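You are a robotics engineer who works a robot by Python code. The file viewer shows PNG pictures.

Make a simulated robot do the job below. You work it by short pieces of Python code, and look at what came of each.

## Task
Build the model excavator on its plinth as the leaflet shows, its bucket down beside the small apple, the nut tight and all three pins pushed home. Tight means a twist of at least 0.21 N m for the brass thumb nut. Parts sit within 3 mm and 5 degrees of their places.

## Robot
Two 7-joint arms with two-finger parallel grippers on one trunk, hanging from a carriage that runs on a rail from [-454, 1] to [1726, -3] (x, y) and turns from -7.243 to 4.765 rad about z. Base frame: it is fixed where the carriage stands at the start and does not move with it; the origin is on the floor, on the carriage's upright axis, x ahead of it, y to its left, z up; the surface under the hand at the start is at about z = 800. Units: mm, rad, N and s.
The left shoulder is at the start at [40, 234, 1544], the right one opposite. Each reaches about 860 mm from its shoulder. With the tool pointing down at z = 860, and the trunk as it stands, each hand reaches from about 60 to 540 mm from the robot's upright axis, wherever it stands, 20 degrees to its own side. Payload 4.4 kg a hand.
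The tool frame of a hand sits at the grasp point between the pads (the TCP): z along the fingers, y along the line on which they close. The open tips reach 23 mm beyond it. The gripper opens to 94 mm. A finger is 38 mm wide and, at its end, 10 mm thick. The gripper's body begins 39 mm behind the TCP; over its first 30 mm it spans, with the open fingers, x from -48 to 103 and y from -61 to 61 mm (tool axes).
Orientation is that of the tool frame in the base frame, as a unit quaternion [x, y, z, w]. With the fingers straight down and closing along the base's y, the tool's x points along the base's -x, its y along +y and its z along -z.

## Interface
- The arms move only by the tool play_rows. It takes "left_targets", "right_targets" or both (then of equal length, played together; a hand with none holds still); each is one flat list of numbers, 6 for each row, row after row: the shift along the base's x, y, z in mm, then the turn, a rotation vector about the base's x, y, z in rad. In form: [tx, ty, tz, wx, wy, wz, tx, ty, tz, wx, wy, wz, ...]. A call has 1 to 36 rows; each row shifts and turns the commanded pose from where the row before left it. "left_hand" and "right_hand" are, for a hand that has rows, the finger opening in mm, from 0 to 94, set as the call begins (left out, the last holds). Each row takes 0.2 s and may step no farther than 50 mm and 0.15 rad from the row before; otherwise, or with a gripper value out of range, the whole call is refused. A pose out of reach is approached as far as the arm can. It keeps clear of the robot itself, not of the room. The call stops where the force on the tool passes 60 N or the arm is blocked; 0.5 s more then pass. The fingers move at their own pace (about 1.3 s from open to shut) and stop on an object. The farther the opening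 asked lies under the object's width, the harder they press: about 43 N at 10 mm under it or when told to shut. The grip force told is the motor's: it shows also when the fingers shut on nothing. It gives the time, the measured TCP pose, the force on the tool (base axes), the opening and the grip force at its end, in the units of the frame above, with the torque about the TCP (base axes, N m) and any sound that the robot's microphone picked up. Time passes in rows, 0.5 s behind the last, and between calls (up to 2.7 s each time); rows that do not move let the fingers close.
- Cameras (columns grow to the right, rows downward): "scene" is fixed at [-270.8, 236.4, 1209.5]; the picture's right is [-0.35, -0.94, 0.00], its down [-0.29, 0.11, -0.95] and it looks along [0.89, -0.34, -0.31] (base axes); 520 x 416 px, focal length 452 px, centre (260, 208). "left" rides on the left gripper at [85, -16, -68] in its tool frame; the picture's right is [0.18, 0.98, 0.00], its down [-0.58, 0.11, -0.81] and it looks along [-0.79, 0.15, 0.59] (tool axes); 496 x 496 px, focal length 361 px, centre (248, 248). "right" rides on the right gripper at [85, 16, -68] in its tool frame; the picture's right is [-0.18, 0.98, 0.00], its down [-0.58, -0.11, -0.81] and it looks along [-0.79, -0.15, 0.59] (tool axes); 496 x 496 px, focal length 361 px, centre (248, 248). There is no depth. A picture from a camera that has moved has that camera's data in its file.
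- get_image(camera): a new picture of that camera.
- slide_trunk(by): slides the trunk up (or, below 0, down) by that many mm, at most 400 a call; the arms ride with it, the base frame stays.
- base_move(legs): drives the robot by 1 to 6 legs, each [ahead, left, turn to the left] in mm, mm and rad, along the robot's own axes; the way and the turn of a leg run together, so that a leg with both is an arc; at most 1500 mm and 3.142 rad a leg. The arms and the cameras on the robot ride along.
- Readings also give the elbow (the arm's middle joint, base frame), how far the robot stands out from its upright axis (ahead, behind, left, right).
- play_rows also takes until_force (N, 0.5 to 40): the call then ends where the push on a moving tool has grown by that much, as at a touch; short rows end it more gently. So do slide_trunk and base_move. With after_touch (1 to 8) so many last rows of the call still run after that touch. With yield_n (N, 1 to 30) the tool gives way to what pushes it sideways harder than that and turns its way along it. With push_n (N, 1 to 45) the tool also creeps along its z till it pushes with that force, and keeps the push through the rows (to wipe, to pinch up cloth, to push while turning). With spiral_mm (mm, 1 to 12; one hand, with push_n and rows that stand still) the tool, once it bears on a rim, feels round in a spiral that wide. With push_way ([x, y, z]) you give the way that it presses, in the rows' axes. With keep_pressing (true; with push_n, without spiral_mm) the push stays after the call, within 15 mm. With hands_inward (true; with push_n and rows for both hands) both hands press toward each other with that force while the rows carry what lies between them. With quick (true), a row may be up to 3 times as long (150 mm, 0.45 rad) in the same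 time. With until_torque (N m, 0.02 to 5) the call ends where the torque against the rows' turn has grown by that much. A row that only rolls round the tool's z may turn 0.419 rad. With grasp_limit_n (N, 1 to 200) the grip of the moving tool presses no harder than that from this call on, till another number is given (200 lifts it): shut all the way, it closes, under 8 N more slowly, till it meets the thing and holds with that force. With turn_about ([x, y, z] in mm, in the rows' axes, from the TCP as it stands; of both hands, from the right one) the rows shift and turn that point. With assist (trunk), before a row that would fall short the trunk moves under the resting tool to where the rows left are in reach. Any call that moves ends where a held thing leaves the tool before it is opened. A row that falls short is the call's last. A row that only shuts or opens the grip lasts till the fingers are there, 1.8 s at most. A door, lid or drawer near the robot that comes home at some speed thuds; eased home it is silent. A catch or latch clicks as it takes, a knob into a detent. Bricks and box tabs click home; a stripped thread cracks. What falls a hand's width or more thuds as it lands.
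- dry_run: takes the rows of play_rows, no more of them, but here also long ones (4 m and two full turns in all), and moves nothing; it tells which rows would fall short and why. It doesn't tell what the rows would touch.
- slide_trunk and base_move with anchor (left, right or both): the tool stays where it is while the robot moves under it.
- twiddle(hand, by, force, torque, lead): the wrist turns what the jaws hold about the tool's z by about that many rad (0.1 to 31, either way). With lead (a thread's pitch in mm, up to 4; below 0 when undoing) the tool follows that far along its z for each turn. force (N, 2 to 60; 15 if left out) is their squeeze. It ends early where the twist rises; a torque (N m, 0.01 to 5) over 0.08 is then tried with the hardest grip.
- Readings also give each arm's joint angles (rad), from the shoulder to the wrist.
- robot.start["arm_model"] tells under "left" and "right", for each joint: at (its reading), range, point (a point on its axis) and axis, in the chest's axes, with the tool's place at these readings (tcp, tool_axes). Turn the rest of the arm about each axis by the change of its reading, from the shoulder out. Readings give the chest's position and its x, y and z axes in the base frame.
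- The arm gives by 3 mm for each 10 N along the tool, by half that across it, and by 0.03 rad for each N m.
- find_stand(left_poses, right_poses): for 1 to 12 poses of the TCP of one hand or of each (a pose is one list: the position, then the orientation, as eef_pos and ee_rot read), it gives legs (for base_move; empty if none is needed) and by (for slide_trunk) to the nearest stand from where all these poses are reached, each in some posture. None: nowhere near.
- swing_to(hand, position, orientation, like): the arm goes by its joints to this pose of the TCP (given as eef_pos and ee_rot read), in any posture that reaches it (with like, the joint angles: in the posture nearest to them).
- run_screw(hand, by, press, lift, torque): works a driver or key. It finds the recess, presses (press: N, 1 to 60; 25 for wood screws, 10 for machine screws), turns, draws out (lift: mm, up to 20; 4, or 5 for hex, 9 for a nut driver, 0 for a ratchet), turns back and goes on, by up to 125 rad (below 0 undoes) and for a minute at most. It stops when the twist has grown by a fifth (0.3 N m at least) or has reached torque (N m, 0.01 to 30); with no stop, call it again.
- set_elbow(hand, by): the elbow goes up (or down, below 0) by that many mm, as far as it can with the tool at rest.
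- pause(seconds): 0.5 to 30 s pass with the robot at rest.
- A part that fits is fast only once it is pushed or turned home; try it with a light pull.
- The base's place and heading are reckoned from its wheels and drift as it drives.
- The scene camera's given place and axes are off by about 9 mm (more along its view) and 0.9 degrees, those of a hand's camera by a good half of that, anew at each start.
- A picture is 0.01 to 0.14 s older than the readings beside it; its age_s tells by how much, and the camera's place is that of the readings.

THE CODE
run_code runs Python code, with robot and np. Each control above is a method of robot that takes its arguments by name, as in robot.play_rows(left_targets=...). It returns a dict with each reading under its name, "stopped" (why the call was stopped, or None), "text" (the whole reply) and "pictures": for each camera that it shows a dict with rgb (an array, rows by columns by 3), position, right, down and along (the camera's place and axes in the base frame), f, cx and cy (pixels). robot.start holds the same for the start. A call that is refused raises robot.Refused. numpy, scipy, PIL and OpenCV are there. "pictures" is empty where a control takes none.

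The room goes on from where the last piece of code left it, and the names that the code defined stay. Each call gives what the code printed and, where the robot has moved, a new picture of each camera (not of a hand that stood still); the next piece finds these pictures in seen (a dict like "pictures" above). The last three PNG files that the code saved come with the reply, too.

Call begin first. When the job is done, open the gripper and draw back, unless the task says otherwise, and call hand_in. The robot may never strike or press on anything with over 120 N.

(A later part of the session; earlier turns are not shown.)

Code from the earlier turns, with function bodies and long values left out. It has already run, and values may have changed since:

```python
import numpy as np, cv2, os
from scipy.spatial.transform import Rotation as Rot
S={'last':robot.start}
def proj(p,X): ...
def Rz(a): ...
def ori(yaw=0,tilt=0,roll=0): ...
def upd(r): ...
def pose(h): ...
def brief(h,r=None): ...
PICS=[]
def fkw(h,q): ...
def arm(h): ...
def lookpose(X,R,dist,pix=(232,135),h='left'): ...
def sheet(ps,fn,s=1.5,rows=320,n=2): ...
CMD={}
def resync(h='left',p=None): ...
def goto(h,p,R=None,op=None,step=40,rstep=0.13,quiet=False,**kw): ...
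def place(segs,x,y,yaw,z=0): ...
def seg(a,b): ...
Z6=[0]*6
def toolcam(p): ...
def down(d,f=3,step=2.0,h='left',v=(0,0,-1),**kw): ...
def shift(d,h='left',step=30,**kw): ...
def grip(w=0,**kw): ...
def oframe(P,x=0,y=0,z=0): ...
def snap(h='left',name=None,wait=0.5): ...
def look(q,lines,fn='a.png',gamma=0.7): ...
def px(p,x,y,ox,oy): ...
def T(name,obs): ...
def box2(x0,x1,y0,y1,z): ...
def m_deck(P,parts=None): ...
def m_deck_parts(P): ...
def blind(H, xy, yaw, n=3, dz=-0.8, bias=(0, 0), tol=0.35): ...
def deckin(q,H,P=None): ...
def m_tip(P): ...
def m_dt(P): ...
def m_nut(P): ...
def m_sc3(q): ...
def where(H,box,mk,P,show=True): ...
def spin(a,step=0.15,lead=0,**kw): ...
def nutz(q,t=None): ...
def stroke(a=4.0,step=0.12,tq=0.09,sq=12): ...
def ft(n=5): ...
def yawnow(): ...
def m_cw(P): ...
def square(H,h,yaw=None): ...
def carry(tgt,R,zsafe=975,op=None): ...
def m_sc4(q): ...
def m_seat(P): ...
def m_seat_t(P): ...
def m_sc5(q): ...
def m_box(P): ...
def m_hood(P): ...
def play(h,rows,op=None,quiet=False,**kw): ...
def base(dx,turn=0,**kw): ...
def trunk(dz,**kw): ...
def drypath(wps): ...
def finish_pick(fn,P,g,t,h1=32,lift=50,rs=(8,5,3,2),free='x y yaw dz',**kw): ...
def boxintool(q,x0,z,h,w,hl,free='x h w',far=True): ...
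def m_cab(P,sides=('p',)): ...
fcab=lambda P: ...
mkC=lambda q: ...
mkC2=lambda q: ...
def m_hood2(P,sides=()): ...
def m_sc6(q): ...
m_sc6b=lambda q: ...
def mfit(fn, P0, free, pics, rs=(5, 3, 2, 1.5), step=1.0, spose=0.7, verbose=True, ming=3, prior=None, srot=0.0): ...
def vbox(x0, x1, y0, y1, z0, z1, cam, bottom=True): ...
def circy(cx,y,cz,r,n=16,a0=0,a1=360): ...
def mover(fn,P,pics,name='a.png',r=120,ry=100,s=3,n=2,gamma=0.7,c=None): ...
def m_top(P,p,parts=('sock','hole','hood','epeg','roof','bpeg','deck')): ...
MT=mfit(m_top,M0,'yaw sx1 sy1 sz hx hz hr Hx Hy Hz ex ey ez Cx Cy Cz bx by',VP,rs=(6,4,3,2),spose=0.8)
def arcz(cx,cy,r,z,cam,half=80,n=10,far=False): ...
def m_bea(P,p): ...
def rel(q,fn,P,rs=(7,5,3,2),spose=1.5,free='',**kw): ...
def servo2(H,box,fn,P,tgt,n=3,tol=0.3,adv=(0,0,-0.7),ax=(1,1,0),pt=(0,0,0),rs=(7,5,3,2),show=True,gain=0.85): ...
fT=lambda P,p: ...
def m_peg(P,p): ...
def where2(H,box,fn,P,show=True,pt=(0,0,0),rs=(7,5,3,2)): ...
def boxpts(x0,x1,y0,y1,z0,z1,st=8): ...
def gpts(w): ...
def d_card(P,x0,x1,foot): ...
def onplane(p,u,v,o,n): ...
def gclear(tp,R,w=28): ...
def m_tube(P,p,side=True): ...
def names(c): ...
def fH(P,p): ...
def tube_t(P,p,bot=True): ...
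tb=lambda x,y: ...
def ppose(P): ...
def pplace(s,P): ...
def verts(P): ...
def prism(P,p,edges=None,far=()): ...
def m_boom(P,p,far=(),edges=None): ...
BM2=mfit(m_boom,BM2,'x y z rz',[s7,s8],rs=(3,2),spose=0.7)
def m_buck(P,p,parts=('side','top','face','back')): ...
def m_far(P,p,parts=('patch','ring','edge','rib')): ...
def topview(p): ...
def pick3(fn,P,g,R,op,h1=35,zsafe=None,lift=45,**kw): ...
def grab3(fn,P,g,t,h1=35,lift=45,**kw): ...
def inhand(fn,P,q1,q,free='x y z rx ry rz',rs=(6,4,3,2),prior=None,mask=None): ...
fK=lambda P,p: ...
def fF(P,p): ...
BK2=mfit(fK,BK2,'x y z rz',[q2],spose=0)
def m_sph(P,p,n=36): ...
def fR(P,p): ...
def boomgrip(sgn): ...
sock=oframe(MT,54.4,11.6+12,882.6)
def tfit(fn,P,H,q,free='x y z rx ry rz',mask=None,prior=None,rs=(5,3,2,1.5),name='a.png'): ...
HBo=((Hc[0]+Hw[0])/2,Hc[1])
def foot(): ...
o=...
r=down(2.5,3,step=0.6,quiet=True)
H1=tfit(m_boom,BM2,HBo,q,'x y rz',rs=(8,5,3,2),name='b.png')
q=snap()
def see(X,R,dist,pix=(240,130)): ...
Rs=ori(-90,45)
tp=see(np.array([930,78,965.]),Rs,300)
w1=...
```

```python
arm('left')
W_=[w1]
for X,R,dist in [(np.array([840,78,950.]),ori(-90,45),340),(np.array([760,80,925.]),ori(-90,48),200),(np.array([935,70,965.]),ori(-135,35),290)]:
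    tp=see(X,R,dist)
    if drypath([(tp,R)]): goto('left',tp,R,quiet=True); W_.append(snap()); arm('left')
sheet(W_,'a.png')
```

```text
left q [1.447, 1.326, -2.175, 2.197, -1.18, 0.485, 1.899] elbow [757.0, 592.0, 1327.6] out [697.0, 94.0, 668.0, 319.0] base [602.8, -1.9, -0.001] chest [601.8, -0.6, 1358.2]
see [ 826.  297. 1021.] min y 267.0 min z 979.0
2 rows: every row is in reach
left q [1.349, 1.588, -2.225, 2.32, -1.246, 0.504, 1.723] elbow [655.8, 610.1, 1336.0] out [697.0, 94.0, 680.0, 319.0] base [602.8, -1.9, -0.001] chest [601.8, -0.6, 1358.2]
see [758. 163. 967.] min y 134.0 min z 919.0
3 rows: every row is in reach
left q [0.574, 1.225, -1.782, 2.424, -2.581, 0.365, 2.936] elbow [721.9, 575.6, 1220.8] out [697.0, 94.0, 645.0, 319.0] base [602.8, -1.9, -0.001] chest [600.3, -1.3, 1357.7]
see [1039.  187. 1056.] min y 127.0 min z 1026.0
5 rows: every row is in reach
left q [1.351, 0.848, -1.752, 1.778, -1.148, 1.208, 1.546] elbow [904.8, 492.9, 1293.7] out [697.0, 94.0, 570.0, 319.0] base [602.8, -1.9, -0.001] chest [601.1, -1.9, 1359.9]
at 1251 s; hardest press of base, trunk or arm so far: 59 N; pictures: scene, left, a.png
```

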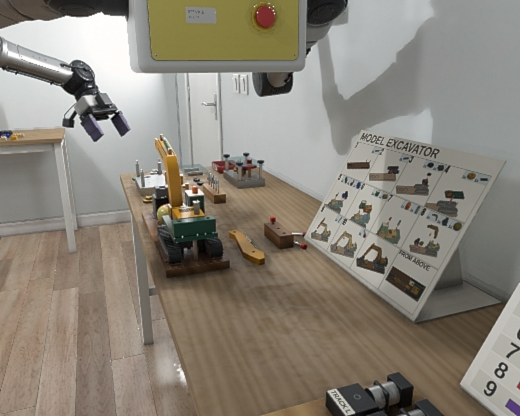

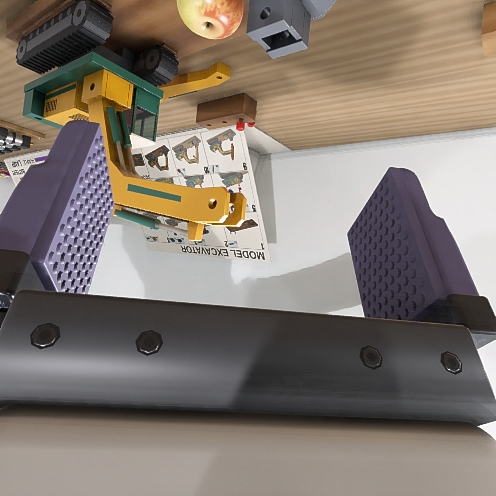

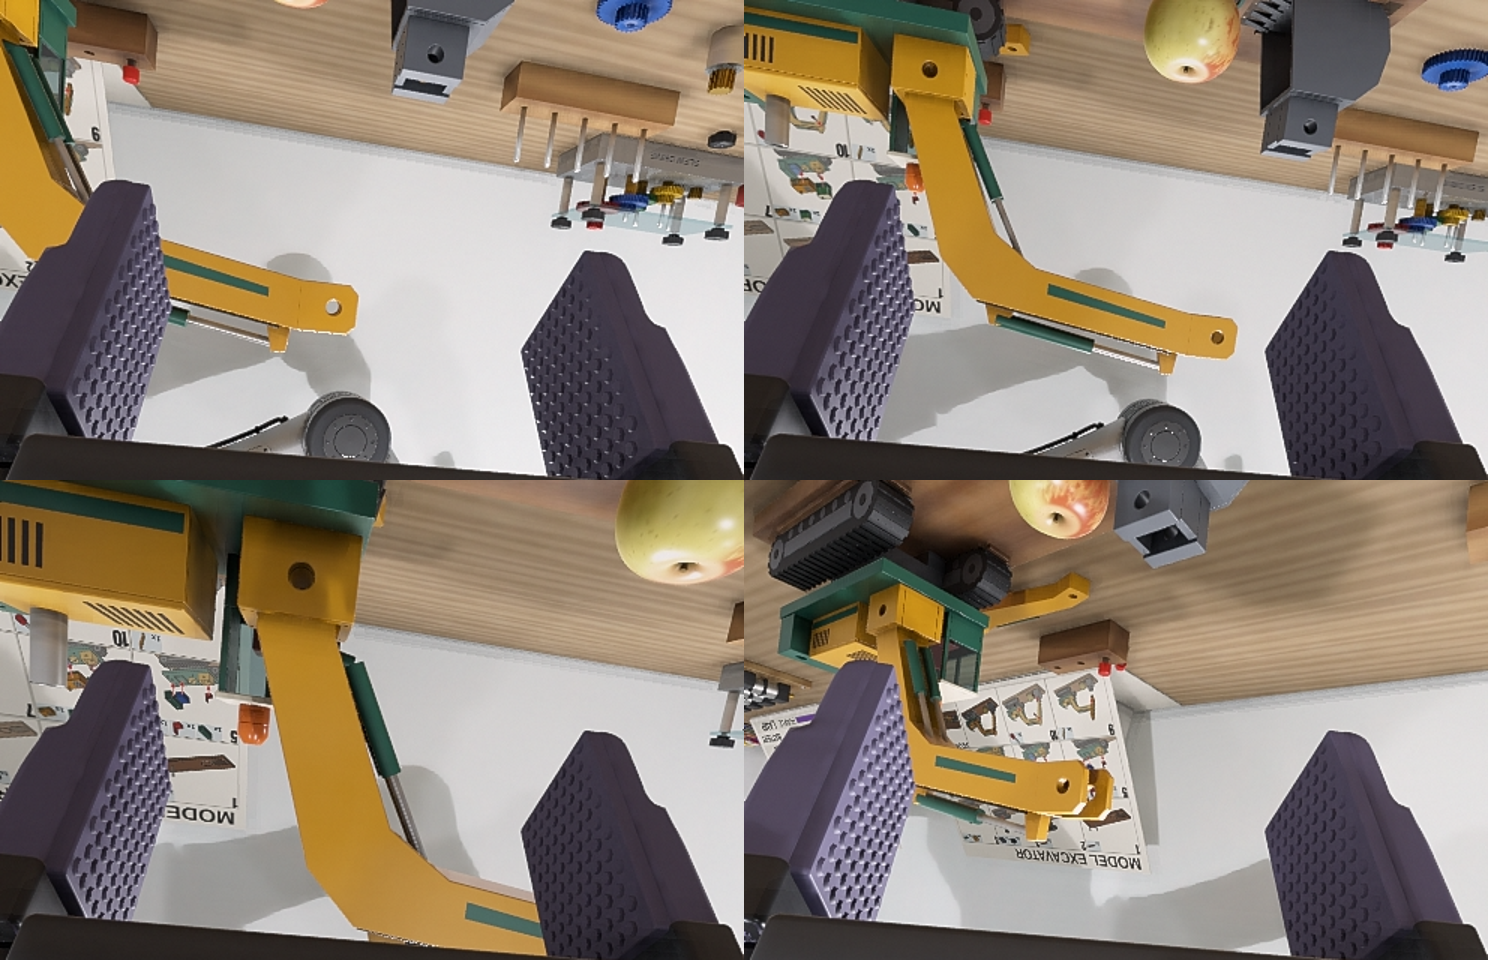

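```python
BM3=dict(BM2,R0=np.eye(3),x=735.5,y=79,z=882.8,rx=0,ry=0.2,rz=0)
def sub(P,base,pre): 
    Q=dict(base); Q.update({k[len(pre):]:v for k,v in P.items() if k.startswith(pre)}); return Q
def m_boomup(P,p):
    s=prism(P,p,[2,3,4,5,6,7,8,9,10,11,12])+circy(P['h2u'],0,P['h2v'],P['hr'])
    St=[(P['s%su'%k],0,P['s%sv'%k]) for k in 'abcd']
    for i in range(4): s+=seg(St[i],St[(i+1)%4])
    return pplace(s,P)
def m_sockf(P,p):
    s=seg((P['sx0'],P['sy1'],P['zd']),(P['sx1'],P['sy1'],P['zd']))+seg((P['sx0'],P['sy1'],P['zd']),(P['sx0'],P['sy1'],P['sz']))+seg((P['sx1'],P['sy1'],P['zd']),(P['sx1'],P['sy1'],P['sz']))+seg((P['sx0'],P['sy1'],P['sz']),(P['sx1'],P['sy1'],P['sz']))+circy(P['hx'],P['sy1'],P['hz'],P['hr'])
    s+=seg((P['Hx']-37.3,P['Hy']+28.8,P['zd']),(P['Hx']+37.3,P['Hy']+28.8,P['zd']))+seg((P['Hx']+37.3,P['Hy']+28.8,P['zd']),(P['Hx']+37.3,P['Hy']+28.8,P['Hz']-1))+seg((-50,44.07,P['zd']),(74.3,44.07,P['zd']))
    return place(s,P['x'],P['y'],P['yaw'],P.get('dz',0))
def m_all(P,p): return np.concatenate([m_sockf(sub(P,MT,'m_'),p),m_boomup(sub(P,BM3,'b_'),p),fK(sub(P,BK2,'k_'),p)])
BKREF=dict(BK2)
J0=dict(m_x=MT['x'],m_y=MT['y'],m_dz=0,b_x=735.5,b_y=79,b_z=882.8,b_rx=0,b_ry=0.2,b_rz=0,k_x=BK2['x'],k_y=BK2['y'],k_z=BK2['z'],k_rz=0.2,b_h2u=BM3['h2u'],b_h2v=BM3['h2v'])
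J1=mfit(m_all,J0,list(J0),W_,rs=(5,3,2,1.5),spose=0.8,step=1.5)
mover(m_all,J1,W_,r=240,ry=150,s=1.55,c=(248,150))
BM4=sub(J1,BM3,'b_'); MT2=sub(J1,MT,'m_'); BK3=sub(J1,BK2,'k_')
h1=oframe(MT2,MT['hx'],MT['sy1'],MT['hz']+J1['m_dz']); h1b=pplace([BM4['h1u'],0,BM4['h1v']],BM4); h2=pplace([BM4['h2u'],0,BM4['h2v']],BM4); h3=pplace([BK3['hx'],BK3['sy'],BK3['hz']],BK3)
print(h1,h1b,h2,h3,'fork-bucket',h2-h3,np.hypot((h2-h3)[0],(h2-h3)[2]))
```

```text
m_x=680.81(0.41) m_y=56.27(0.41) m_dz=0.07(0.40) b_x=735.35(0.40) b_y=80.61(0.46) b_z=882.39(0.40) b_rx=0.69(0.18) b_ry=-0.04(0.02) b_rz=-0.77(0.11) k_x=957.47(0.40) k_y=67.36(0.42) k_z=821.19(0.41) k_rz=0.18(0.12) b_h2u=186.61(0.14) b_h2v=143.23(0.13) | n [518, 966, 380, 740] rms 0.28 off [[-0.1, -0.5, 0.7], [0.9, -0.2, 0.1], [-0.3, 1.0, -0.9], [-0.5, -0.3, -0.0]]
[735.262  85.227 897.794] [735.336  80.427 897.652] [ 921.825   76.379 1025.735] [957.544  85.396 892.56 ] fork-bucket [-35.719  -9.017 133.175] 137.8815574812038
at 1251 s; hardest press of base, trunk or arm so far: 59 N; pictures: a.png
```

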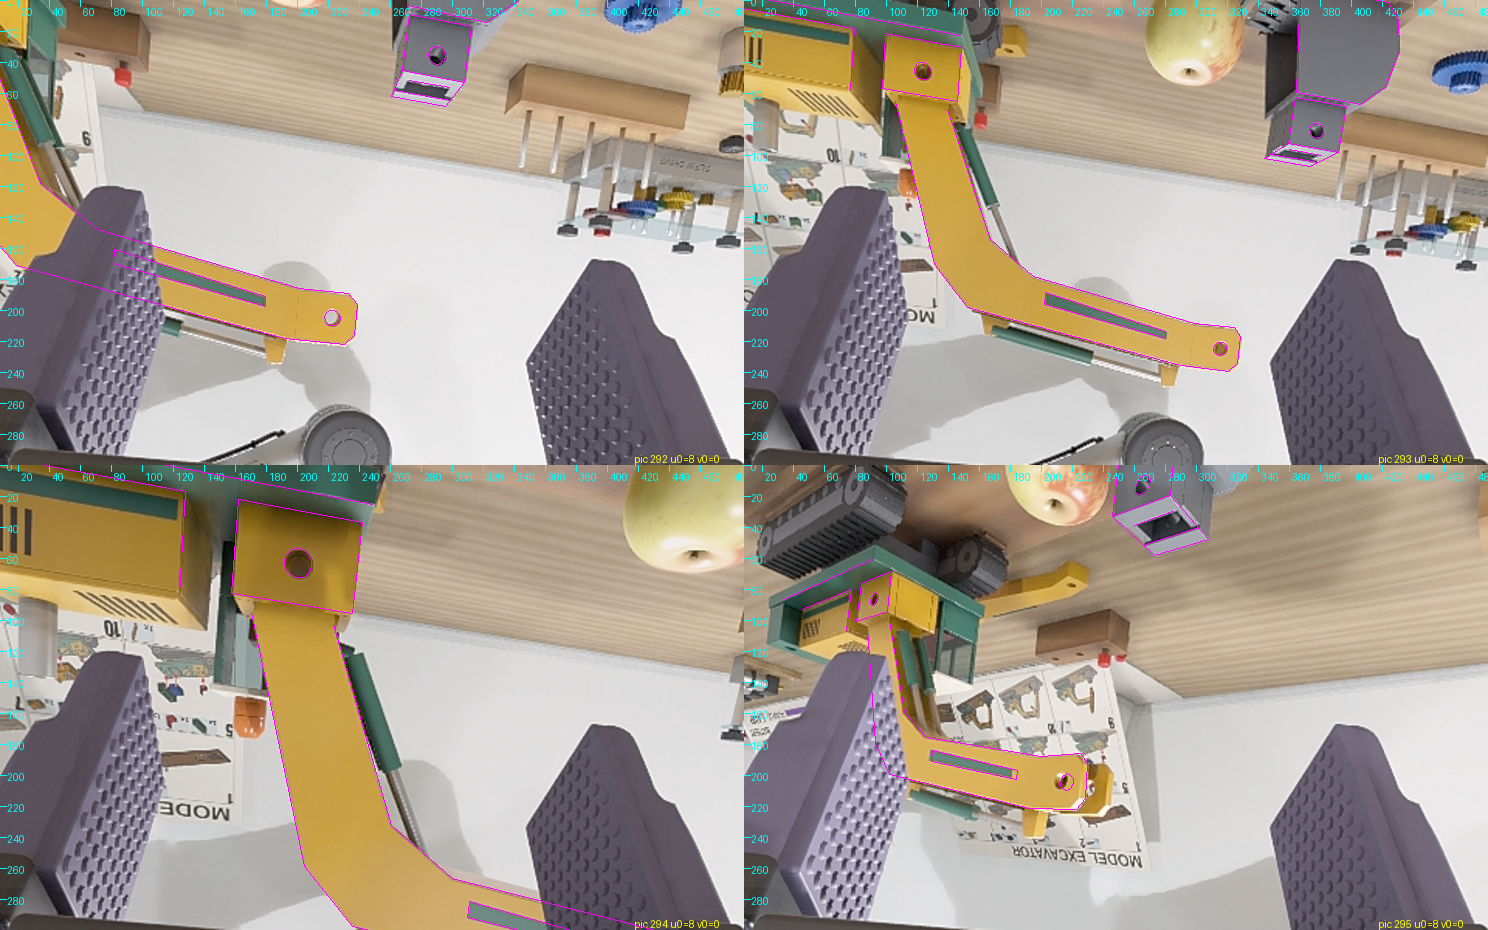

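```python
J0b=dict(J1,b_y=79.8,b_rx=0,b_rz=0)
J2=mfit(m_all,J0b,list(J0),W_,rs=(3,2,1.5),spose=0.8,step=1.5,prior={'b_y':(79.9,0.3)})
BM4=sub(J2,BM3,'b_'); MT2=sub(J2,MT,'m_'); BK3=sub(J2,BK2,'k_')
h2=pplace([BM4['h2u'],0,BM4['h2v']],BM4); h3=pplace([BK3['hx'],BK3['sy'],BK3['hz']],BK3); print(h2,h3,h2-h3)
mover(m_all,dict(J2,_off=J2['_off'][[0,3]]),[W_[0],W_[3]],'b.png',r=50,ry=40,s=7,c=h2)
a_=np.radians(16.3); Xs=np.array([np.sin(a_),-np.cos(a_),0]); Zs=np.array([-np.cos(a_),-np.sin(a_),0]); Ys=np.cross(Zs,Xs)
os_=np.array([771.2,-76.3,0]); ts=lambda x,y:(float((np.array([x,y,0])-os_)@Xs),float((np.array([x,y,0])-os_)@Zs))
SV=[ts(*v) for v in [(768,-66.5),(774.3,-86.3),(746.5,-95),(637,-91.5),(610,-99.5),(580,-91.5),(576,-78),(601,-67),(629.5,-59),(740,-74)]]
print(np.round(SV,1))
SK=dict(n=10,x=771.2,y=-76.3,z=815,rz=0,R0=np.c_[Xs,Ys,Zs],T=14.8,hr=4.15)
for i,(u,v) in enumerate(SV): SK['u%d'%i]=u; SK['v%d'%i]=v
SK['v0']=SK['v1']=0
SK['h1u'],SK['h1v']=ts(760.8,-79.7); SK['h2u'],SK['h2v']=ts(620,-80)
def m_stick(P,p,far=()):
    return pplace(prism(P,p,None,far)+circy(P['h1u'],0,P['h1v'],P['hr'])+circy(P['h2u'],0,P['h2v'],P['hr']),P)
SP=[PICS[i] for i in (172,231,236,237,217,188,185,240,252,255)]
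fr='x y z rz h1v h2u h2v hr u0 u1 '+' '.join('u%d v%d'%(i,i) for i in range(2,10))
SK['h1u']=0
SP=[dict(p) for p in SP[:4]]
SK1=mfit(lambda P,p:m_stick(P,p,(7,8,9)),SK,fr+' T',SP,rs=(5,3,2,1.5),spose=0.8)
mover(lambda P,p:m_stick(P,p,(7,8,9)),SK1,SP,r=130,ry=75,s=2.8)
```

```text
m_x=680.79(0.41) m_y=55.85(0.27) m_dz=0.01(0.40) b_x=735.31(0.40) b_y=80.06(0.25) b_z=882.39(0.40) b_rx=0.52(0.18) b_ry=-0.04(0.02) b_rz=-0.83(0.11) k_x=957.50(0.40) k_y=66.95(0.28) k_z=821.14(0.40) k_rz=0.22(0.12) b_h2u=186.32(0.19) b_h2v=143.09(0.15) | n [518, 965, 377, 740] rms 0.27 off [[-0.0, -0.2, 0.7], [0.9, 0.1, 0.2], [-0.3, 1.2, -0.9], [-0.6, 0.0, -0.0]]
[ 921.504   76.066 1025.582] [957.567  84.985 892.512] [-36.063  -8.919 133.07 ]
[[-10.3   0.3]
 [ 10.5  -0.2]
 [ 11.   29. ]
 [-23.1 133.1]
 [-23.  161.2]
 [-39.1 187.8]
 [-53.2 187.8]
 [-56.7 160.7]
 [-56.4 131.1]
 [-11.   29.3]]
x=772.74(2.99) y=-76.67(3.72) z=813.55(6.04) rz=-0.48(0.40) h1v=11.52(0.27) h2u=-38.05(1.29) h2v=147.51(3.41) hr=4.10(0.10) u0=-11.05(0.28) u1=10.75(0.28) u2=10.43(0.33) v2=38.40(0.96) u3=-22.15(0.98) v3=131.10(3.04) u4=-22.23(1.17) v4=162.81(3.76) u5=-37.98(1.52) v5=189.28(4.38) u6=-52.01(1.72) v6=189.31(4.39) u7=-56.06(1.66) v7=162.21(3.81) u8=-56.07(1.54) v8=132.14(3.08) u9=-11.07(0.29) v9=29.61(0.70) T=14.12(0.33) | n [632, 640, 600, 638] rms 0.22 off [[-0.1, 0.2, -0.2], [0.4, 0.1, -0.4], [-0.6, -0.4, 0.8], [0.3, 0.1, -0.2]]
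at 1251 s; hardest press of base, trunk or arm so far: 59 N; pictures: b.png, a.png
```

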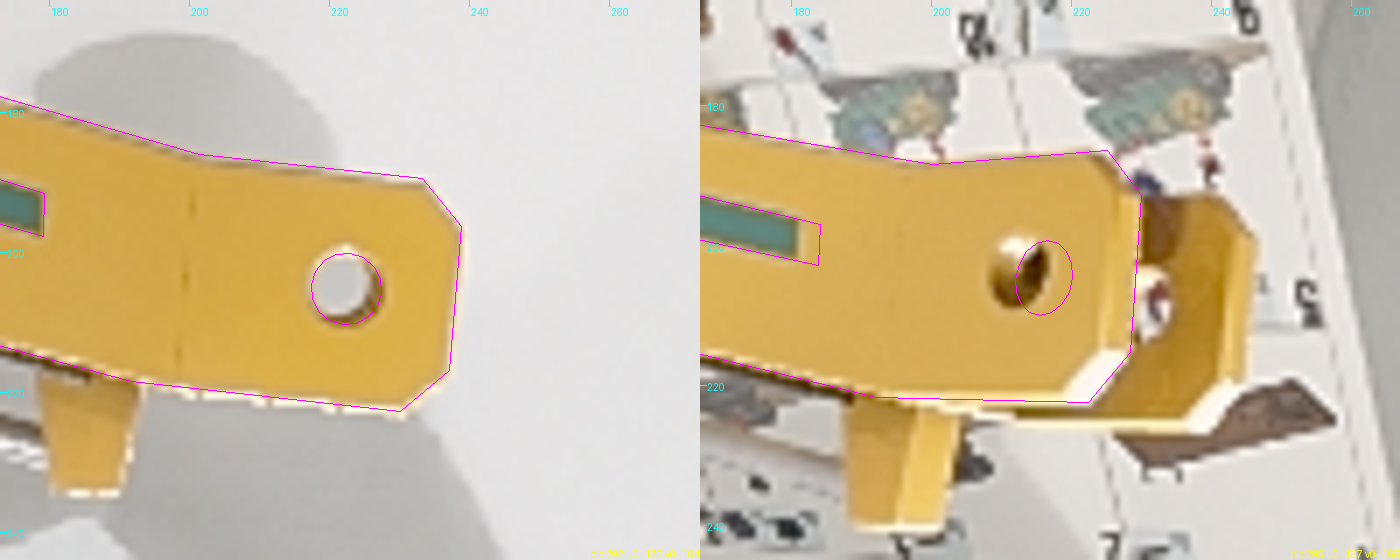

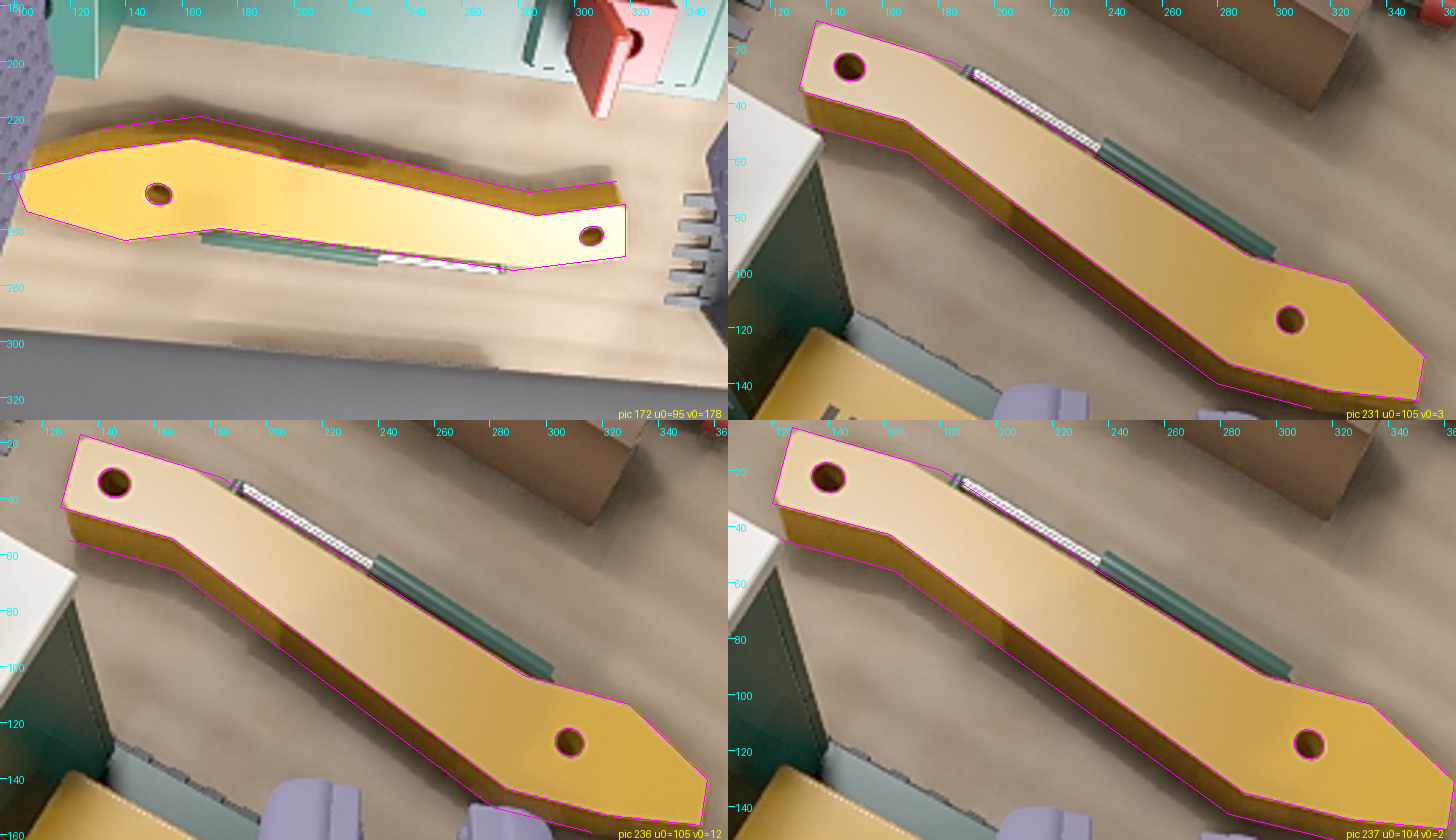

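```python
SK['u2'],SK['v2']=10.7,29.6
SK1=mfit(lambda P,p:m_stick(P,p,(7,8,9)),dict(SK,z=814.5,T=14.3),fr.replace(' z ',' ').replace(' v2','')+' T',SP,rs=(4,2,1.5),spose=0.8)
aS=np.radians(20.8)
def stickgrip(sgn,tilt=0):
    x=sgn*np.array([np.sin(aS),0,-np.cos(aS)]); z=np.array([0,-1.,0]); G=np.c_[x,np.cross(z,x),z]
    return G@Rot.from_rotvec([0,-np.radians(tilt),0]).as_matrix()
tc=toolcam(PICS[-1])
for v in (48,54):
  for tilt in (0,8,15):
    G=stickgrip(1,tilt); gl=np.array([-(v-29.6)*np.tan(aS)+1,10,v])
    out=[]
    for nm,X in [('foot f',(10.7,0,0)),('foot r',(-11,0,0)),('hole',(0,0,11.5)),('sock f',(15.6,10.9,-5)),('sock r',(-15.6,10.9,-5)),('sock far',(0,-25,-5))]:
        out.append((nm,proj(tc,G.T@(np.array(X)-gl)).round(0).tolist()))
    F,B=gpts(45); W=gl+np.r_[F,B]@G.T+[958,74.2,881]
    print(v,tilt,out,'zmin',W[:,2].min().round(),'zmin over plinth',W[W[:,1]<127,2].min().round())
```

```text
x=772.24(0.45) y=-76.08(0.48) rz=-0.67(0.38) h1v=11.47(0.06) h2u=-37.45(0.89) h2v=147.05(0.34) hr=4.09(0.02) u0=-11.05(0.11) u1=10.53(0.10) u2=10.74(0.12) u3=-21.70(0.80) v3=132.57(0.36) u4=-21.62(0.99) v4=162.19(0.34) u5=-37.24(1.17) v5=188.66(0.40) u6=-51.22(1.17) v6=188.74(0.47) u7=-55.34(0.99) v7=161.75(0.75) u8=-55.45(0.80) v8=131.81(0.46) u9=-10.96(0.14) v9=29.51(0.17) T=14.07(0.05) | n [640, 644, 608, 639] rms 0.15 off [[-0.0, 0.2, -0.1], [0.3, 0.1, -0.3], [-0.6, -0.5, 0.9], [0.3, 0.1, -0.2]]
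48 0 [('foot f', [275.0, 63.0]), ('foot r', [184.0, 80.0]), ('hole', [240.0, 115.0]), ('sock f', [300.0, 61.0]), ('sock r', [150.0, 89.0]), ('sock far', [228.0, 5.0])] zmin 812.0 zmin over plinth 889.0
48 8 [('foot f', [278.0, 76.0]), ('foot r', [182.0, 90.0]), ('hole', [240.0, 124.0]), ('sock f', [302.0, 86.0]), ('sock r', [145.0, 108.0]), ('sock far', [230.0, -3.0])] zmin 801.0 zmin over plinth 806.0
48 15 [('foot f', [280.0, 92.0]), ('foot r', [179.0, 103.0]), ('hole', [240.0, 134.0]), ('sock f', [303.0, 114.0]), ('sock r', [141.0, 130.0]), ('sock far', [230.0, -6.0])] zmin 792.0 zmin over plinth 799.0
54 0 [('foot f', [283.0, 33.0]), ('foot r', [185.0, 53.0]), ('hole', [244.0, 92.0]), ('sock f', [310.0, 26.0]), ('sock r', [149.0, 58.0]), ('sock far', [232.0, -24.0])] zmin 818.0 zmin over plinth 895.0
54 8 [('foot f', [286.0, 47.0]), ('foot r', [182.0, 64.0]), ('hole', [244.0, 102.0]), ('sock f', [314.0, 53.0]), ('sock r', [143.0, 81.0]), ('sock far', [233.0, -34.0])] zmin 807.0 zmin over plinth 812.0
54 15 [('foot f', [288.0, 66.0]), ('foot r', [179.0, 80.0]), ('hole', [244.0, 115.0]), ('sock f', [316.0, 86.0]), ('sock r', [137.0, 107.0]), ('sock far', [234.0, -37.0])] zmin 798.0 zmin over plinth 805.0
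at 1251 s; hardest press of base, trunk or arm so far: 59 N; pictures: none, as the robot has not moved
```

```python
goto('left',[1000,220,1100],ori(-110,25),quiet=True); arm('left')
base(-400)
```

```text
left q [1.464, 1.075, -1.789, 2.121, -1.415, 1.056, 2.162] elbow [847.9, 548.9, 1331.6] out [697.0, 94.0, 622.0, 320.0] base [602.8, -1.9, -0.001] chest [601.1, -2.0, 1359.8]
left p [ 596.   220.  1101.5] yaw -110.2 z [-0.143 -0.402 -0.904] F [-0.6, -0.1, 0.2] T [0.04, 0.0, -0.03] w 93.8 gf 0.0 | stop: None 
left q [1.464, 1.073, -1.789, 2.119, -1.412, 1.058, 2.159] elbow [442.5, 547.6, 1331.0] out [696.0, 94.0, 622.0, 319.0] base [200.0, -5.3, -0.006] chest [199.1, -1.7, 1359.6]
['hardest press of base, trunk or arm so far: 59 N']
at 1255 s; hardest press of base, trunk or arm so far: 59 N; pictures: scene, right, left
```

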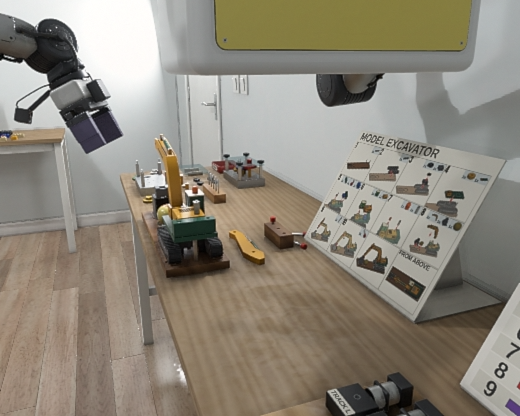

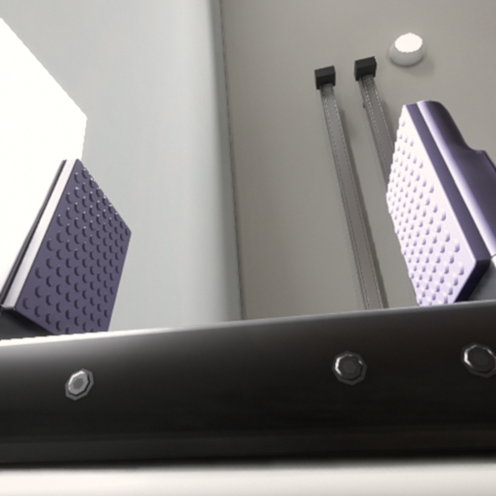

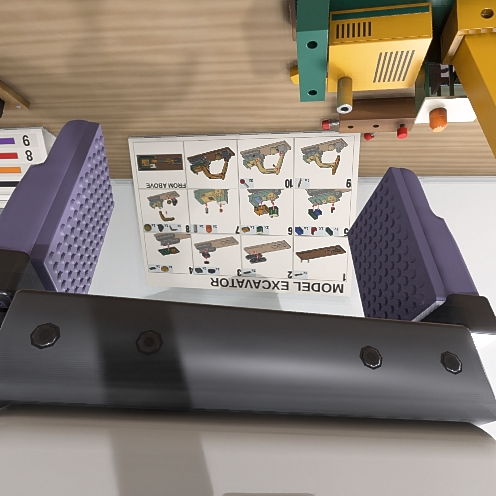

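```python
goto('left',[520,230,1100],quiet=True)
qa_=np.array(S['last']['left_joint angles']); qb_=qa_.copy(); qb_[4]+=np.pi; qb_[5]*=-1; qb_[6]-=np.pi; print(qa_,qb_)
F,B=gpts(94); lo=1e9
for s_ in np.linspace(0,1,9):
    p_,R_,pts=fkw('left',qa_+(qb_-qa_)*s_); W=p_+np.r_[F,B]@R_.T; print(p_.round(0),W.min(0).round(0),W.max(0).round(0)); lo=min(lo,W[:,2].min())
if lo>1040:
    pp,RR=pose('left')
    r=robot.swing_to(hand='left',position=[float(x) for x in pp],orientation=[float(x) for x in Rot.from_matrix(RR).as_quat()],like=[float(x) for x in qb_]); upd(r); resync('left'); brief('left',r); arm('left')
```

```text
[ 1.422  1.211 -1.812  2.349 -1.545  1.03   2.274] [ 1.422  1.211 -1.812  2.349  1.597 -1.03  -0.868]
[ 522.  227. 1099.] [ 459.  182. 1070.] [ 611.  372. 1319.]
[ 510.  176. 1137.] [ 447.  126. 1084.] [ 614.  371. 1325.]
[ 527.  144. 1179.] [ 464.  103. 1093.] [ 610.  365. 1322.]
[ 564.  135. 1207.] [ 479.  108. 1106.] [ 627.  358. 1316.]
[ 604.  145. 1208.] [ 470.  105. 1108.] [ 668.  365. 1315.]
[ 628.  168. 1183.] [ 466.  123. 1097.] [ 692.  371. 1321.]
[ 622.  193. 1143.] [ 467.  154. 1088.] [ 686.  371. 1325.]
[ 584.  213. 1109.] [ 474.  183. 1064.] [ 647.  370. 1322.]
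[ 522.  227. 1098.] [ 459.  182. 1070.] [ 611.  372. 1318.]
left p [ 521.7  229.2 1098.9] yaw -110.2 z [-0.144 -0.398 -0.906] F [-0.4, -0.4, -0.4] T [0.0, -0.03, -0.01] w 93.8 gf 0.0 | stop: None 
left q [1.415, 1.215, -1.787, 2.349, 1.613, -1.049, -0.874] elbow [396.4, 574.0, 1322.5] out [697.0, 94.0, 645.0, 319.0] base [199.6, -5.3, -0.006] chest [199.0, -1.6, 1355.6]
at 1261 s; hardest press of base, trunk or arm so far: 59 N; pictures: scene, left
```

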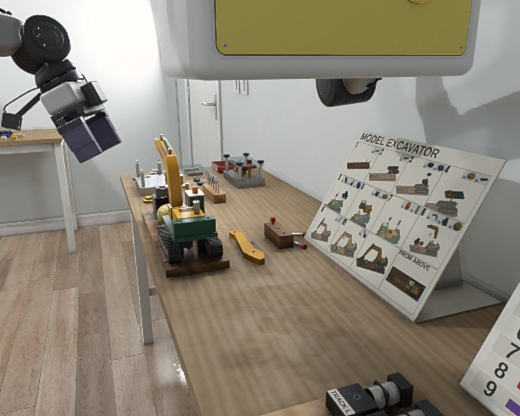

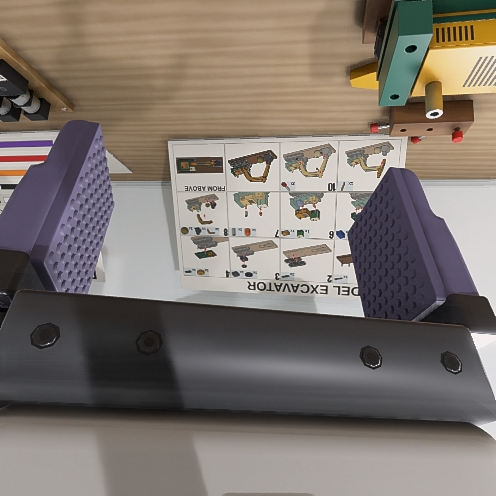

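```python
from scipy.spatial import cKDTree
def prismpts(P,T,st=4):
    V=verts(P); out=[]
    from matplotlib.path import Path
    return None
def polyfill(V,st=4):
    lo=V.min(0)-1; M=np.zeros((int((V[:,1].max()-lo[1]))+3,int(V[:,0].max()-lo[0])+3),np.uint8); cv2.fillPoly(M,[np.round(V-lo).astype(np.int32)],1)
    yy,xx=np.nonzero(M); k=(yy%st==0)&(xx%st==0); E=np.concatenate([V[i]+np.linspace(0,1,max(2,int(np.linalg.norm(V[(i+1)%len(V)]-V[i])/2)))[:,None]*(V[(i+1)%len(V)]-V[i]) for i in range(len(V))])
    return np.r_[np.c_[xx[k],yy[k]]+lo,E]
def partpts(P,ys,V=None):
    U=polyfill(verts(P) if V is None else np.array(V,float)); return pplace(np.concatenate([np.c_[U[:,0],np.full(len(U),y),U[:,1]] for y in ys]),P)
def bx_(x0,x1,y0,y1,z0,z1): return boxpts(x0,x1,y0,y1,z0,z1,4)+[680.7,55.5,0]
BMw=dict(BM4,y=79.6,rx=0,rz=-0.1)
MODEL=[bx_(-94.5,327,-66.6,66.6,800,821),bx_(-83,80,-58,58,821,857),bx_(-83,74.5,-46,44,871,883),bx_(-81,-56,-44,44,883,913),bx_(-56,19,-29,29,883,914),bx_(-47,-34,-21,-8,914,942),bx_(23,73,-47.5,-11,883,938),bx_(30,45,-36,-22,938,956),bx_(34.6,73,-6.3,29.5,883,910),
  partpts(BMw,(0,-8,-16,-24)),partpts(BMw,(-8,-16),[(45,138),(165,156),(165,173),(45,153)]),partpts(BMw,(-3,-21),[(13,31),(26,33),(62,108),(42,96)]),
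  bx_(240,316,-13.5,36,821,877),bx_(261,293,-7,29.5,877,903),bx_(173,232,-18,41,821,872)]
def settree():
    global TREE; TREE=cKDTree(np.concatenate(MODEL))
settree()
def armclear(q=None):
    q=S['last']['left_joint angles'] if q is None else q
    p_,R_,pts=fkw('left',q); out=[]
    for a,b,r_ in[(pts[1],pts[3],62),(pts[3],pts[5],48)]:
        L=a+np.linspace(0,1,30)[:,None]*(b-a); out.append(round(TREE.query(L)[0].min()-r_))
    return out
def handclear(tp,R,w):
    F,B=gpts(w); return round(TREE.query(tp+F@R.T)[0].min(),1),round(TREE.query(tp+B@R.T)[0].min(),1)
def safego(p,R,op=None,seg=70,amin=20,step=25,**kw):
    p0,R0_=CMD['left']; p=np.array(p,float); n=max(1,int(np.ceil(max(np.linalg.norm(p-p0)/seg,np.linalg.norm(Rot.from_matrix(R@R0_.T).as_rotvec())/0.5))))
    rv=Rot.from_matrix(R@R0_.T).as_rotvec(); w=op if op is not None else S['last']['left_grip_width']; prev=armclear()
    way=[(p0+(p-p0)*k/n,Rot.from_rotvec(rv*k/n).as_matrix()@R0_) for k in range(1,n+1)]
    hc=min(min(handclear(p0+(p-p0)*s_,Rot.from_rotvec(rv*s_).as_matrix()@R0_,w)) for s_ in np.linspace(0.1,1,10))
    assert hc>kw.pop('hmin',12),('hand too close',hc)
    for pi,Ri in way:
        r=goto('left',pi,Ri,op=op,step=step,rstep=0.11,quiet=True,**kw); assert not r['stopped']
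        c=armclear()
        assert min(c)>amin,('arm close',c)
        if (pi!=p).any(): assert min(2*np.array(c)-prev)>5,('arm approaching',prev,c)
        prev=c
    print('at',p.round(0),'hand',hc,'arm',c,'q',S['last']['left_joint angles'])
Rs1,ts1=ppose(SK1); Gs=stickgrip(1,0); Rp=Rs1@Gs
vv=52; gls=np.array([-(vv-29.6)*np.tan(aS)+3.0,12.5,vv+1.2]); gp=ts1+Rs1@gls; print(gp,Rp[:,0],handclear(gp,Rp,50))
drypath([(np.array([520,60,1050.]),ori(-110)),(np.array([560,-90,980.]),ori(-150)),(gp+[0,0,110],Rp),(gp,Rp)])
safego([520,60,1050],ori(-110),op=52); safego([560,-90,980],ori(-150)); safego(gp+[0,0,110],Rp)
```

```text
[719.526 -85.108 827.   ] [ 0.996 -0.09   0.   ] (np.float64(34.1), np.float64(33.1))
11 rows: every row is in reach
at [ 520.   60. 1050.] hand 113.8 arm [376, 247] q [1.367, 0.468, -1.848, 2.251, 1.194, -1.403, -0.077]
at [560. -90. 980.] hand 84.2 arm [253, 193] q [1.307, 0.038, -1.918, 1.73, 1.239, -1.269, -0.829]
at [720. -85. 937.] hand 51.6 arm [234, 108] q [1.264, -0.051, -1.901, 1.087, 1.431, -1.157, -2.012]
at 1270 s; hardest press of base, trunk or arm so far: 59 N; pictures: scene, left
```

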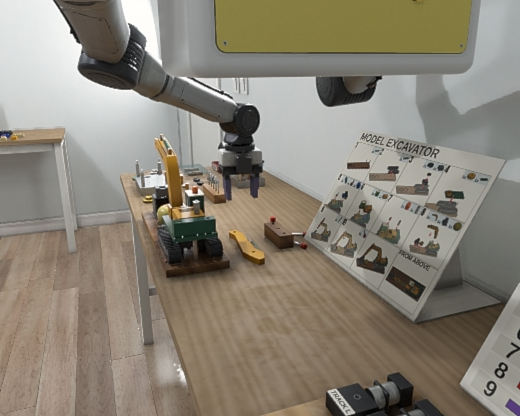

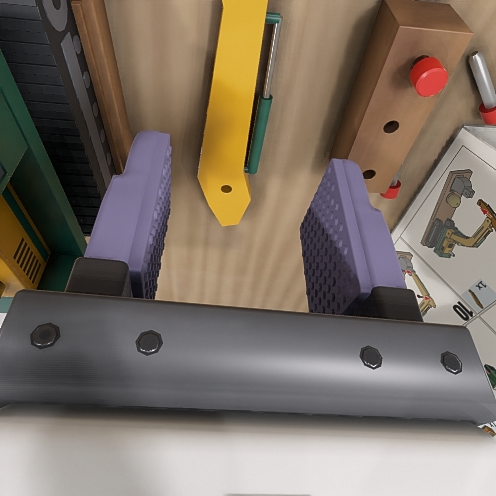

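```python
safego(gp+[0,0,35],Rp,seg=40,step=12)
q=snap(); t,Q=rel(q,m_stick,SK1); print((gp-t).round(2)); look(q,m_stick(Q,q)+Q['_off'][0])
```

```text
at [720. -85. 862.] hand 39.3 arm [211, 68] q [1.121, -0.136, -1.939, 0.836, 1.414, -1.059, -2.133]
[ -0.47  -0.34 -34.07]
at 1274 s; hardest press of base, trunk or arm so far: 59 N; pictures: scene, left, a.png
```

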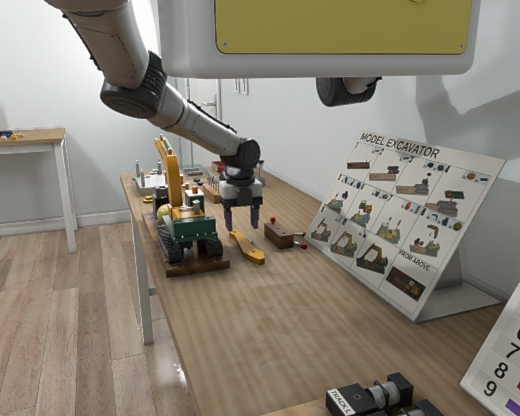

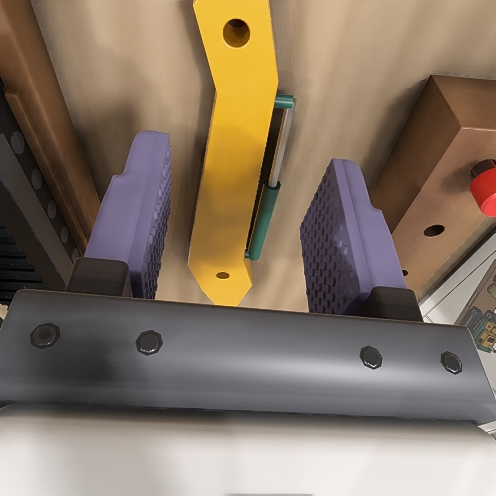

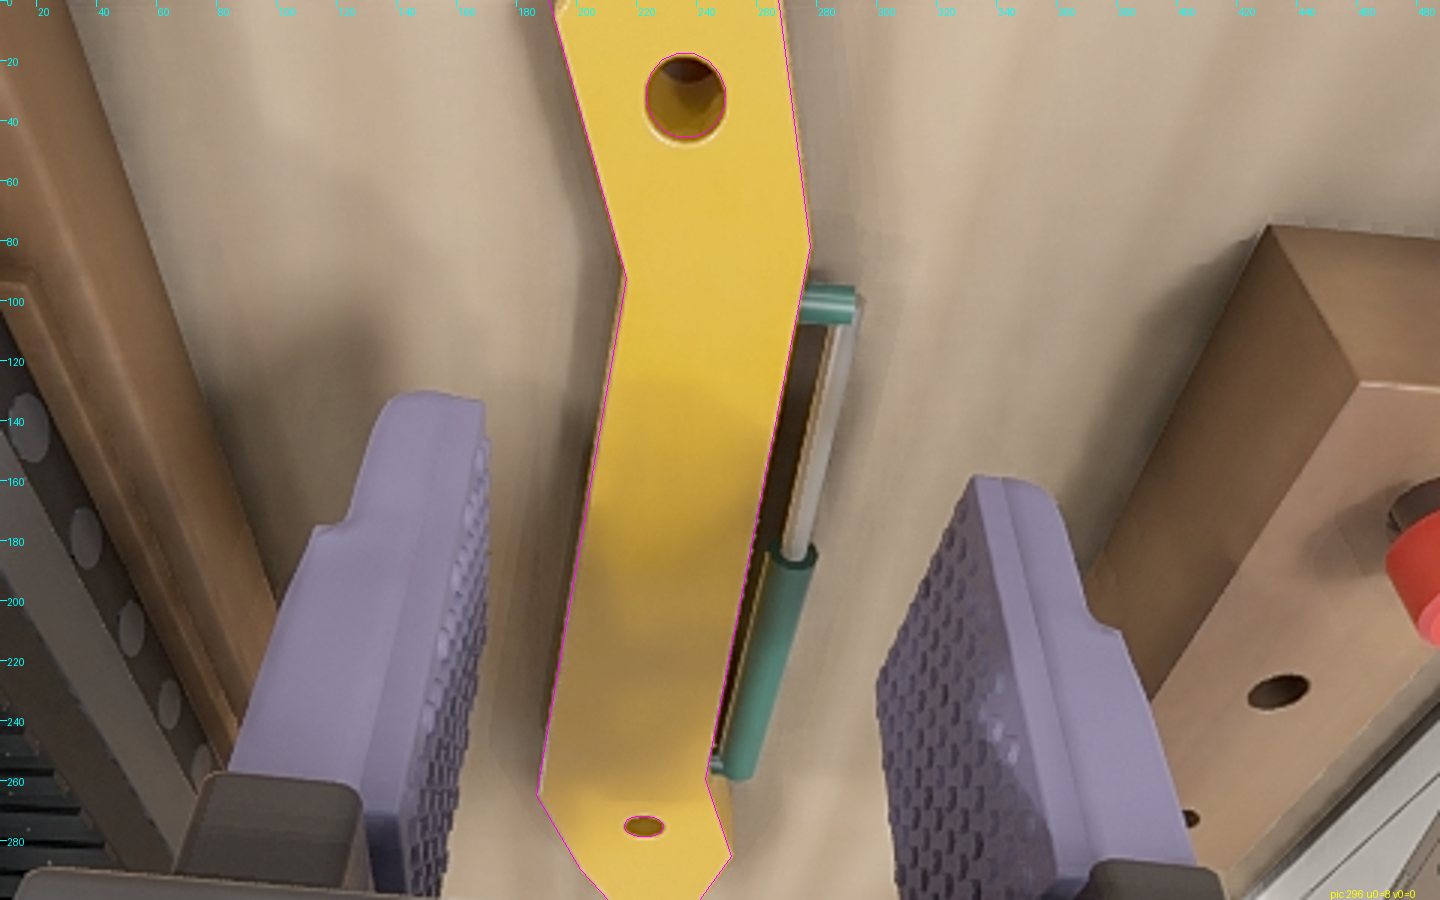

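```python
gp2=gp.copy(); gp2[2]=825.6
q1,q=grab3(m_stick,SK1,gp2,t,h1=35,lift=40,grasp_limit_n=200); print(q1['TP'],armclear())
Hw=(q1['TR'].T@(ts1-q1['TP']),q1['TR'].T@Rs1); print('from pick',Hw[0])
def m_stk2(P,p): return pplace(prism(P,p,[9,0,1,2,8])+circy(P['h1u'],0,P['h1v'],P['hr']),P)
HS=tfit(m_stk2,SK1,Hw,q,'x y z rz',rs=(10,6,3,2)); print(HS[0],np.degrees(Rot.from_matrix(HS[1]@Gs).as_rotvec()))
```

```text
low err [ 0.29  0.92 -6.03] -5.39
left p [720.1 -85.6 825.8] yaw 174.8 z [-0.002 -0.002 -1.   ] F [0.0, 0.3, -0.7] T [0.03, 0.01, -0.02] w 33.3 gf 43.0 | stop: None 
meanF [0.1, 0.43, -0.31] T [-0.01, -0.01, 0.0] w 33.3 gf 43.0
[720.272 -84.905 825.938] [212, 70]
from pick [ 50.967 -13.534  11.357]
x=50.36(0.06) y=-17.62(0.02) z=12.15(0.12) rz=-2.08(0.03) | n [236] rms 0.43 off [[-0.0, -0.0, 0.0]]
[ 50.361 -17.617  12.155] [ 0.161  0.046 -2.119]
at 1282 s; hardest press of base, trunk or arm so far: 59 N; pictures: scene, left, a.png
```

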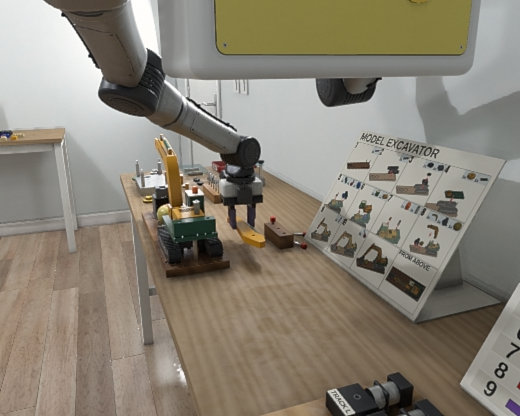

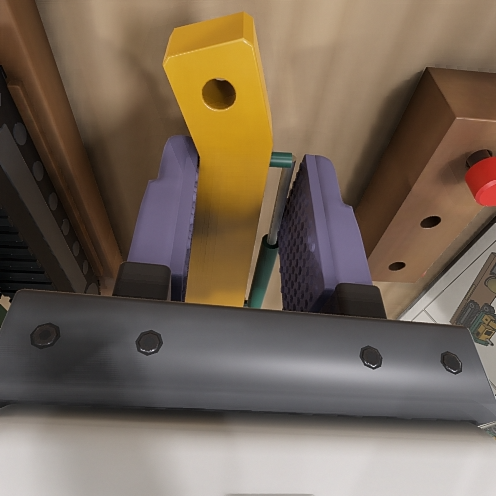

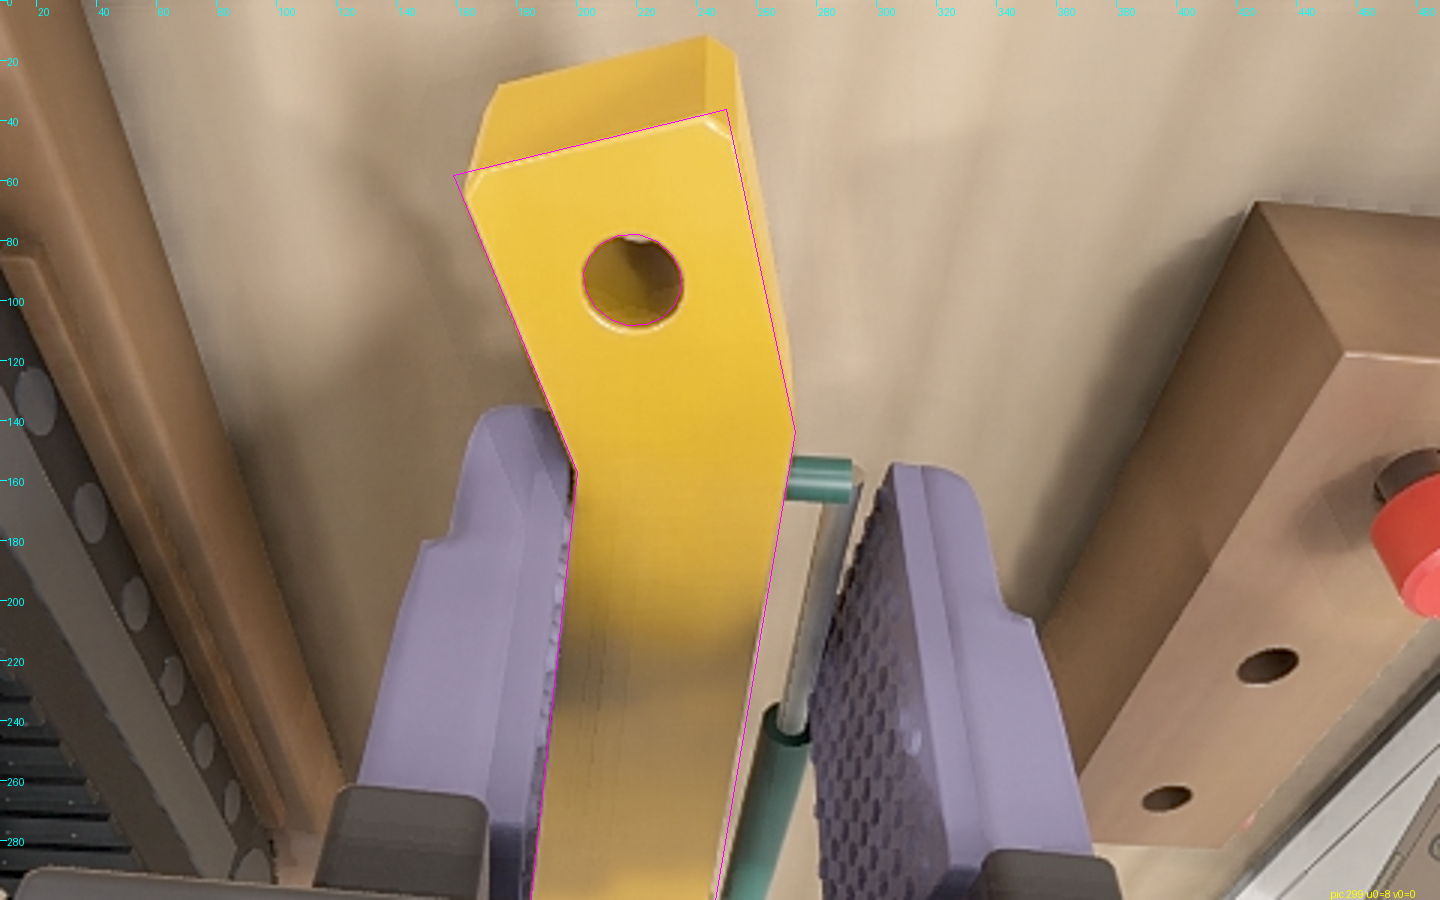

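```python
HS=(np.array([50.6,-17.6,11.8]),HS[1])
SPTS=partpts(dict(SK1,R0=HS[1],x=HS[0][0],y=HS[0][1],z=HS[0][2],rz=0),(0,-7,-14))
def heldclear(tp,R): 
    W=tp+SPTS@R.T; return round(TREE.query(W)[0].min(),1),round(W[:,2].min()),round(d_card(W,260,675,-235).min())
Rq=Rz(0.05)@HS[1].T
wp=[(np.array([720,-85,960.]),Rp),(np.array([600,-60,1030.]),Rp),(np.array([540,80,1060.]),Rp),(np.array([540,210,1040.]),Rp)]
mid=(Rot.from_rotvec(0.5*Rot.from_matrix(Rq@Rp.T).as_rotvec()).as_matrix())@Rp
wp+=[(np.array([600,220,1000.]),mid),(np.array([680,190,980.]),Rq)]
for p_,R_ in wp: print(p_,heldclear(p_,R_),handclear(p_,R_,34))
if drypath(wp):
    for p_,R_ in wp: safego(p_,R_)
```

```text
[720. -85. 960.] (np.float64(71.1), 934, 183) (np.float64(64.3), np.float64(70.0))
[ 600.  -60. 1030.] (np.float64(94.4), 1004, 240) (np.float64(95.9), np.float64(118.5))
[ 540.   80. 1060.] (np.float64(106.0), 1034, 376) (np.float64(122.8), np.float64(147.7))
[ 540.  210. 1040.] (np.float64(148.9), 1014, 479) (np.float64(139.4), np.float64(175.0))
[ 600.  220. 1000.] (np.float64(120.1), 944, 466) (np.float64(117.1), np.float64(170.8))
[680. 190. 980.] (np.float64(77.9), 927, 409) (np.float64(86.7), np.float64(125.0))
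19 rows: every row is in reach
at [720. -85. 960.] hand 38.8 arm [243, 119] q [1.307, -0.033, -1.897, 1.147, 1.45, -1.176, -1.981]
at [ 600.  -60. 1030.] hand 63.1 arm [298, 211] q [1.445, 0.126, -1.904, 1.77, 1.375, -1.255, -1.532]
at [ 540.   80. 1060.] hand 84.8 arm [412, 247] q [1.553, 0.494, -1.991, 2.244, 1.286, -1.246, -1.428]
at [ 540.  210. 1040.] hand 122.4 arm [499, 267] q [1.573, 0.881, -2.136, 2.32, 1.171, -1.166, -1.707]
at [ 600.  220. 1000.] hand 117.2 arm [497, 248] q [1.211, 1.012, -1.843, 1.798, 2.213, -0.852, -2.416]
at [680. 190. 980.] hand 86.9 arm [398, 220] q [0.531, 0.731, -0.986, 1.295, 2.688, -1.134, -2.393]
at 1297 s; hardest press of base, trunk or arm so far: 59 N; pictures: scene, left
```

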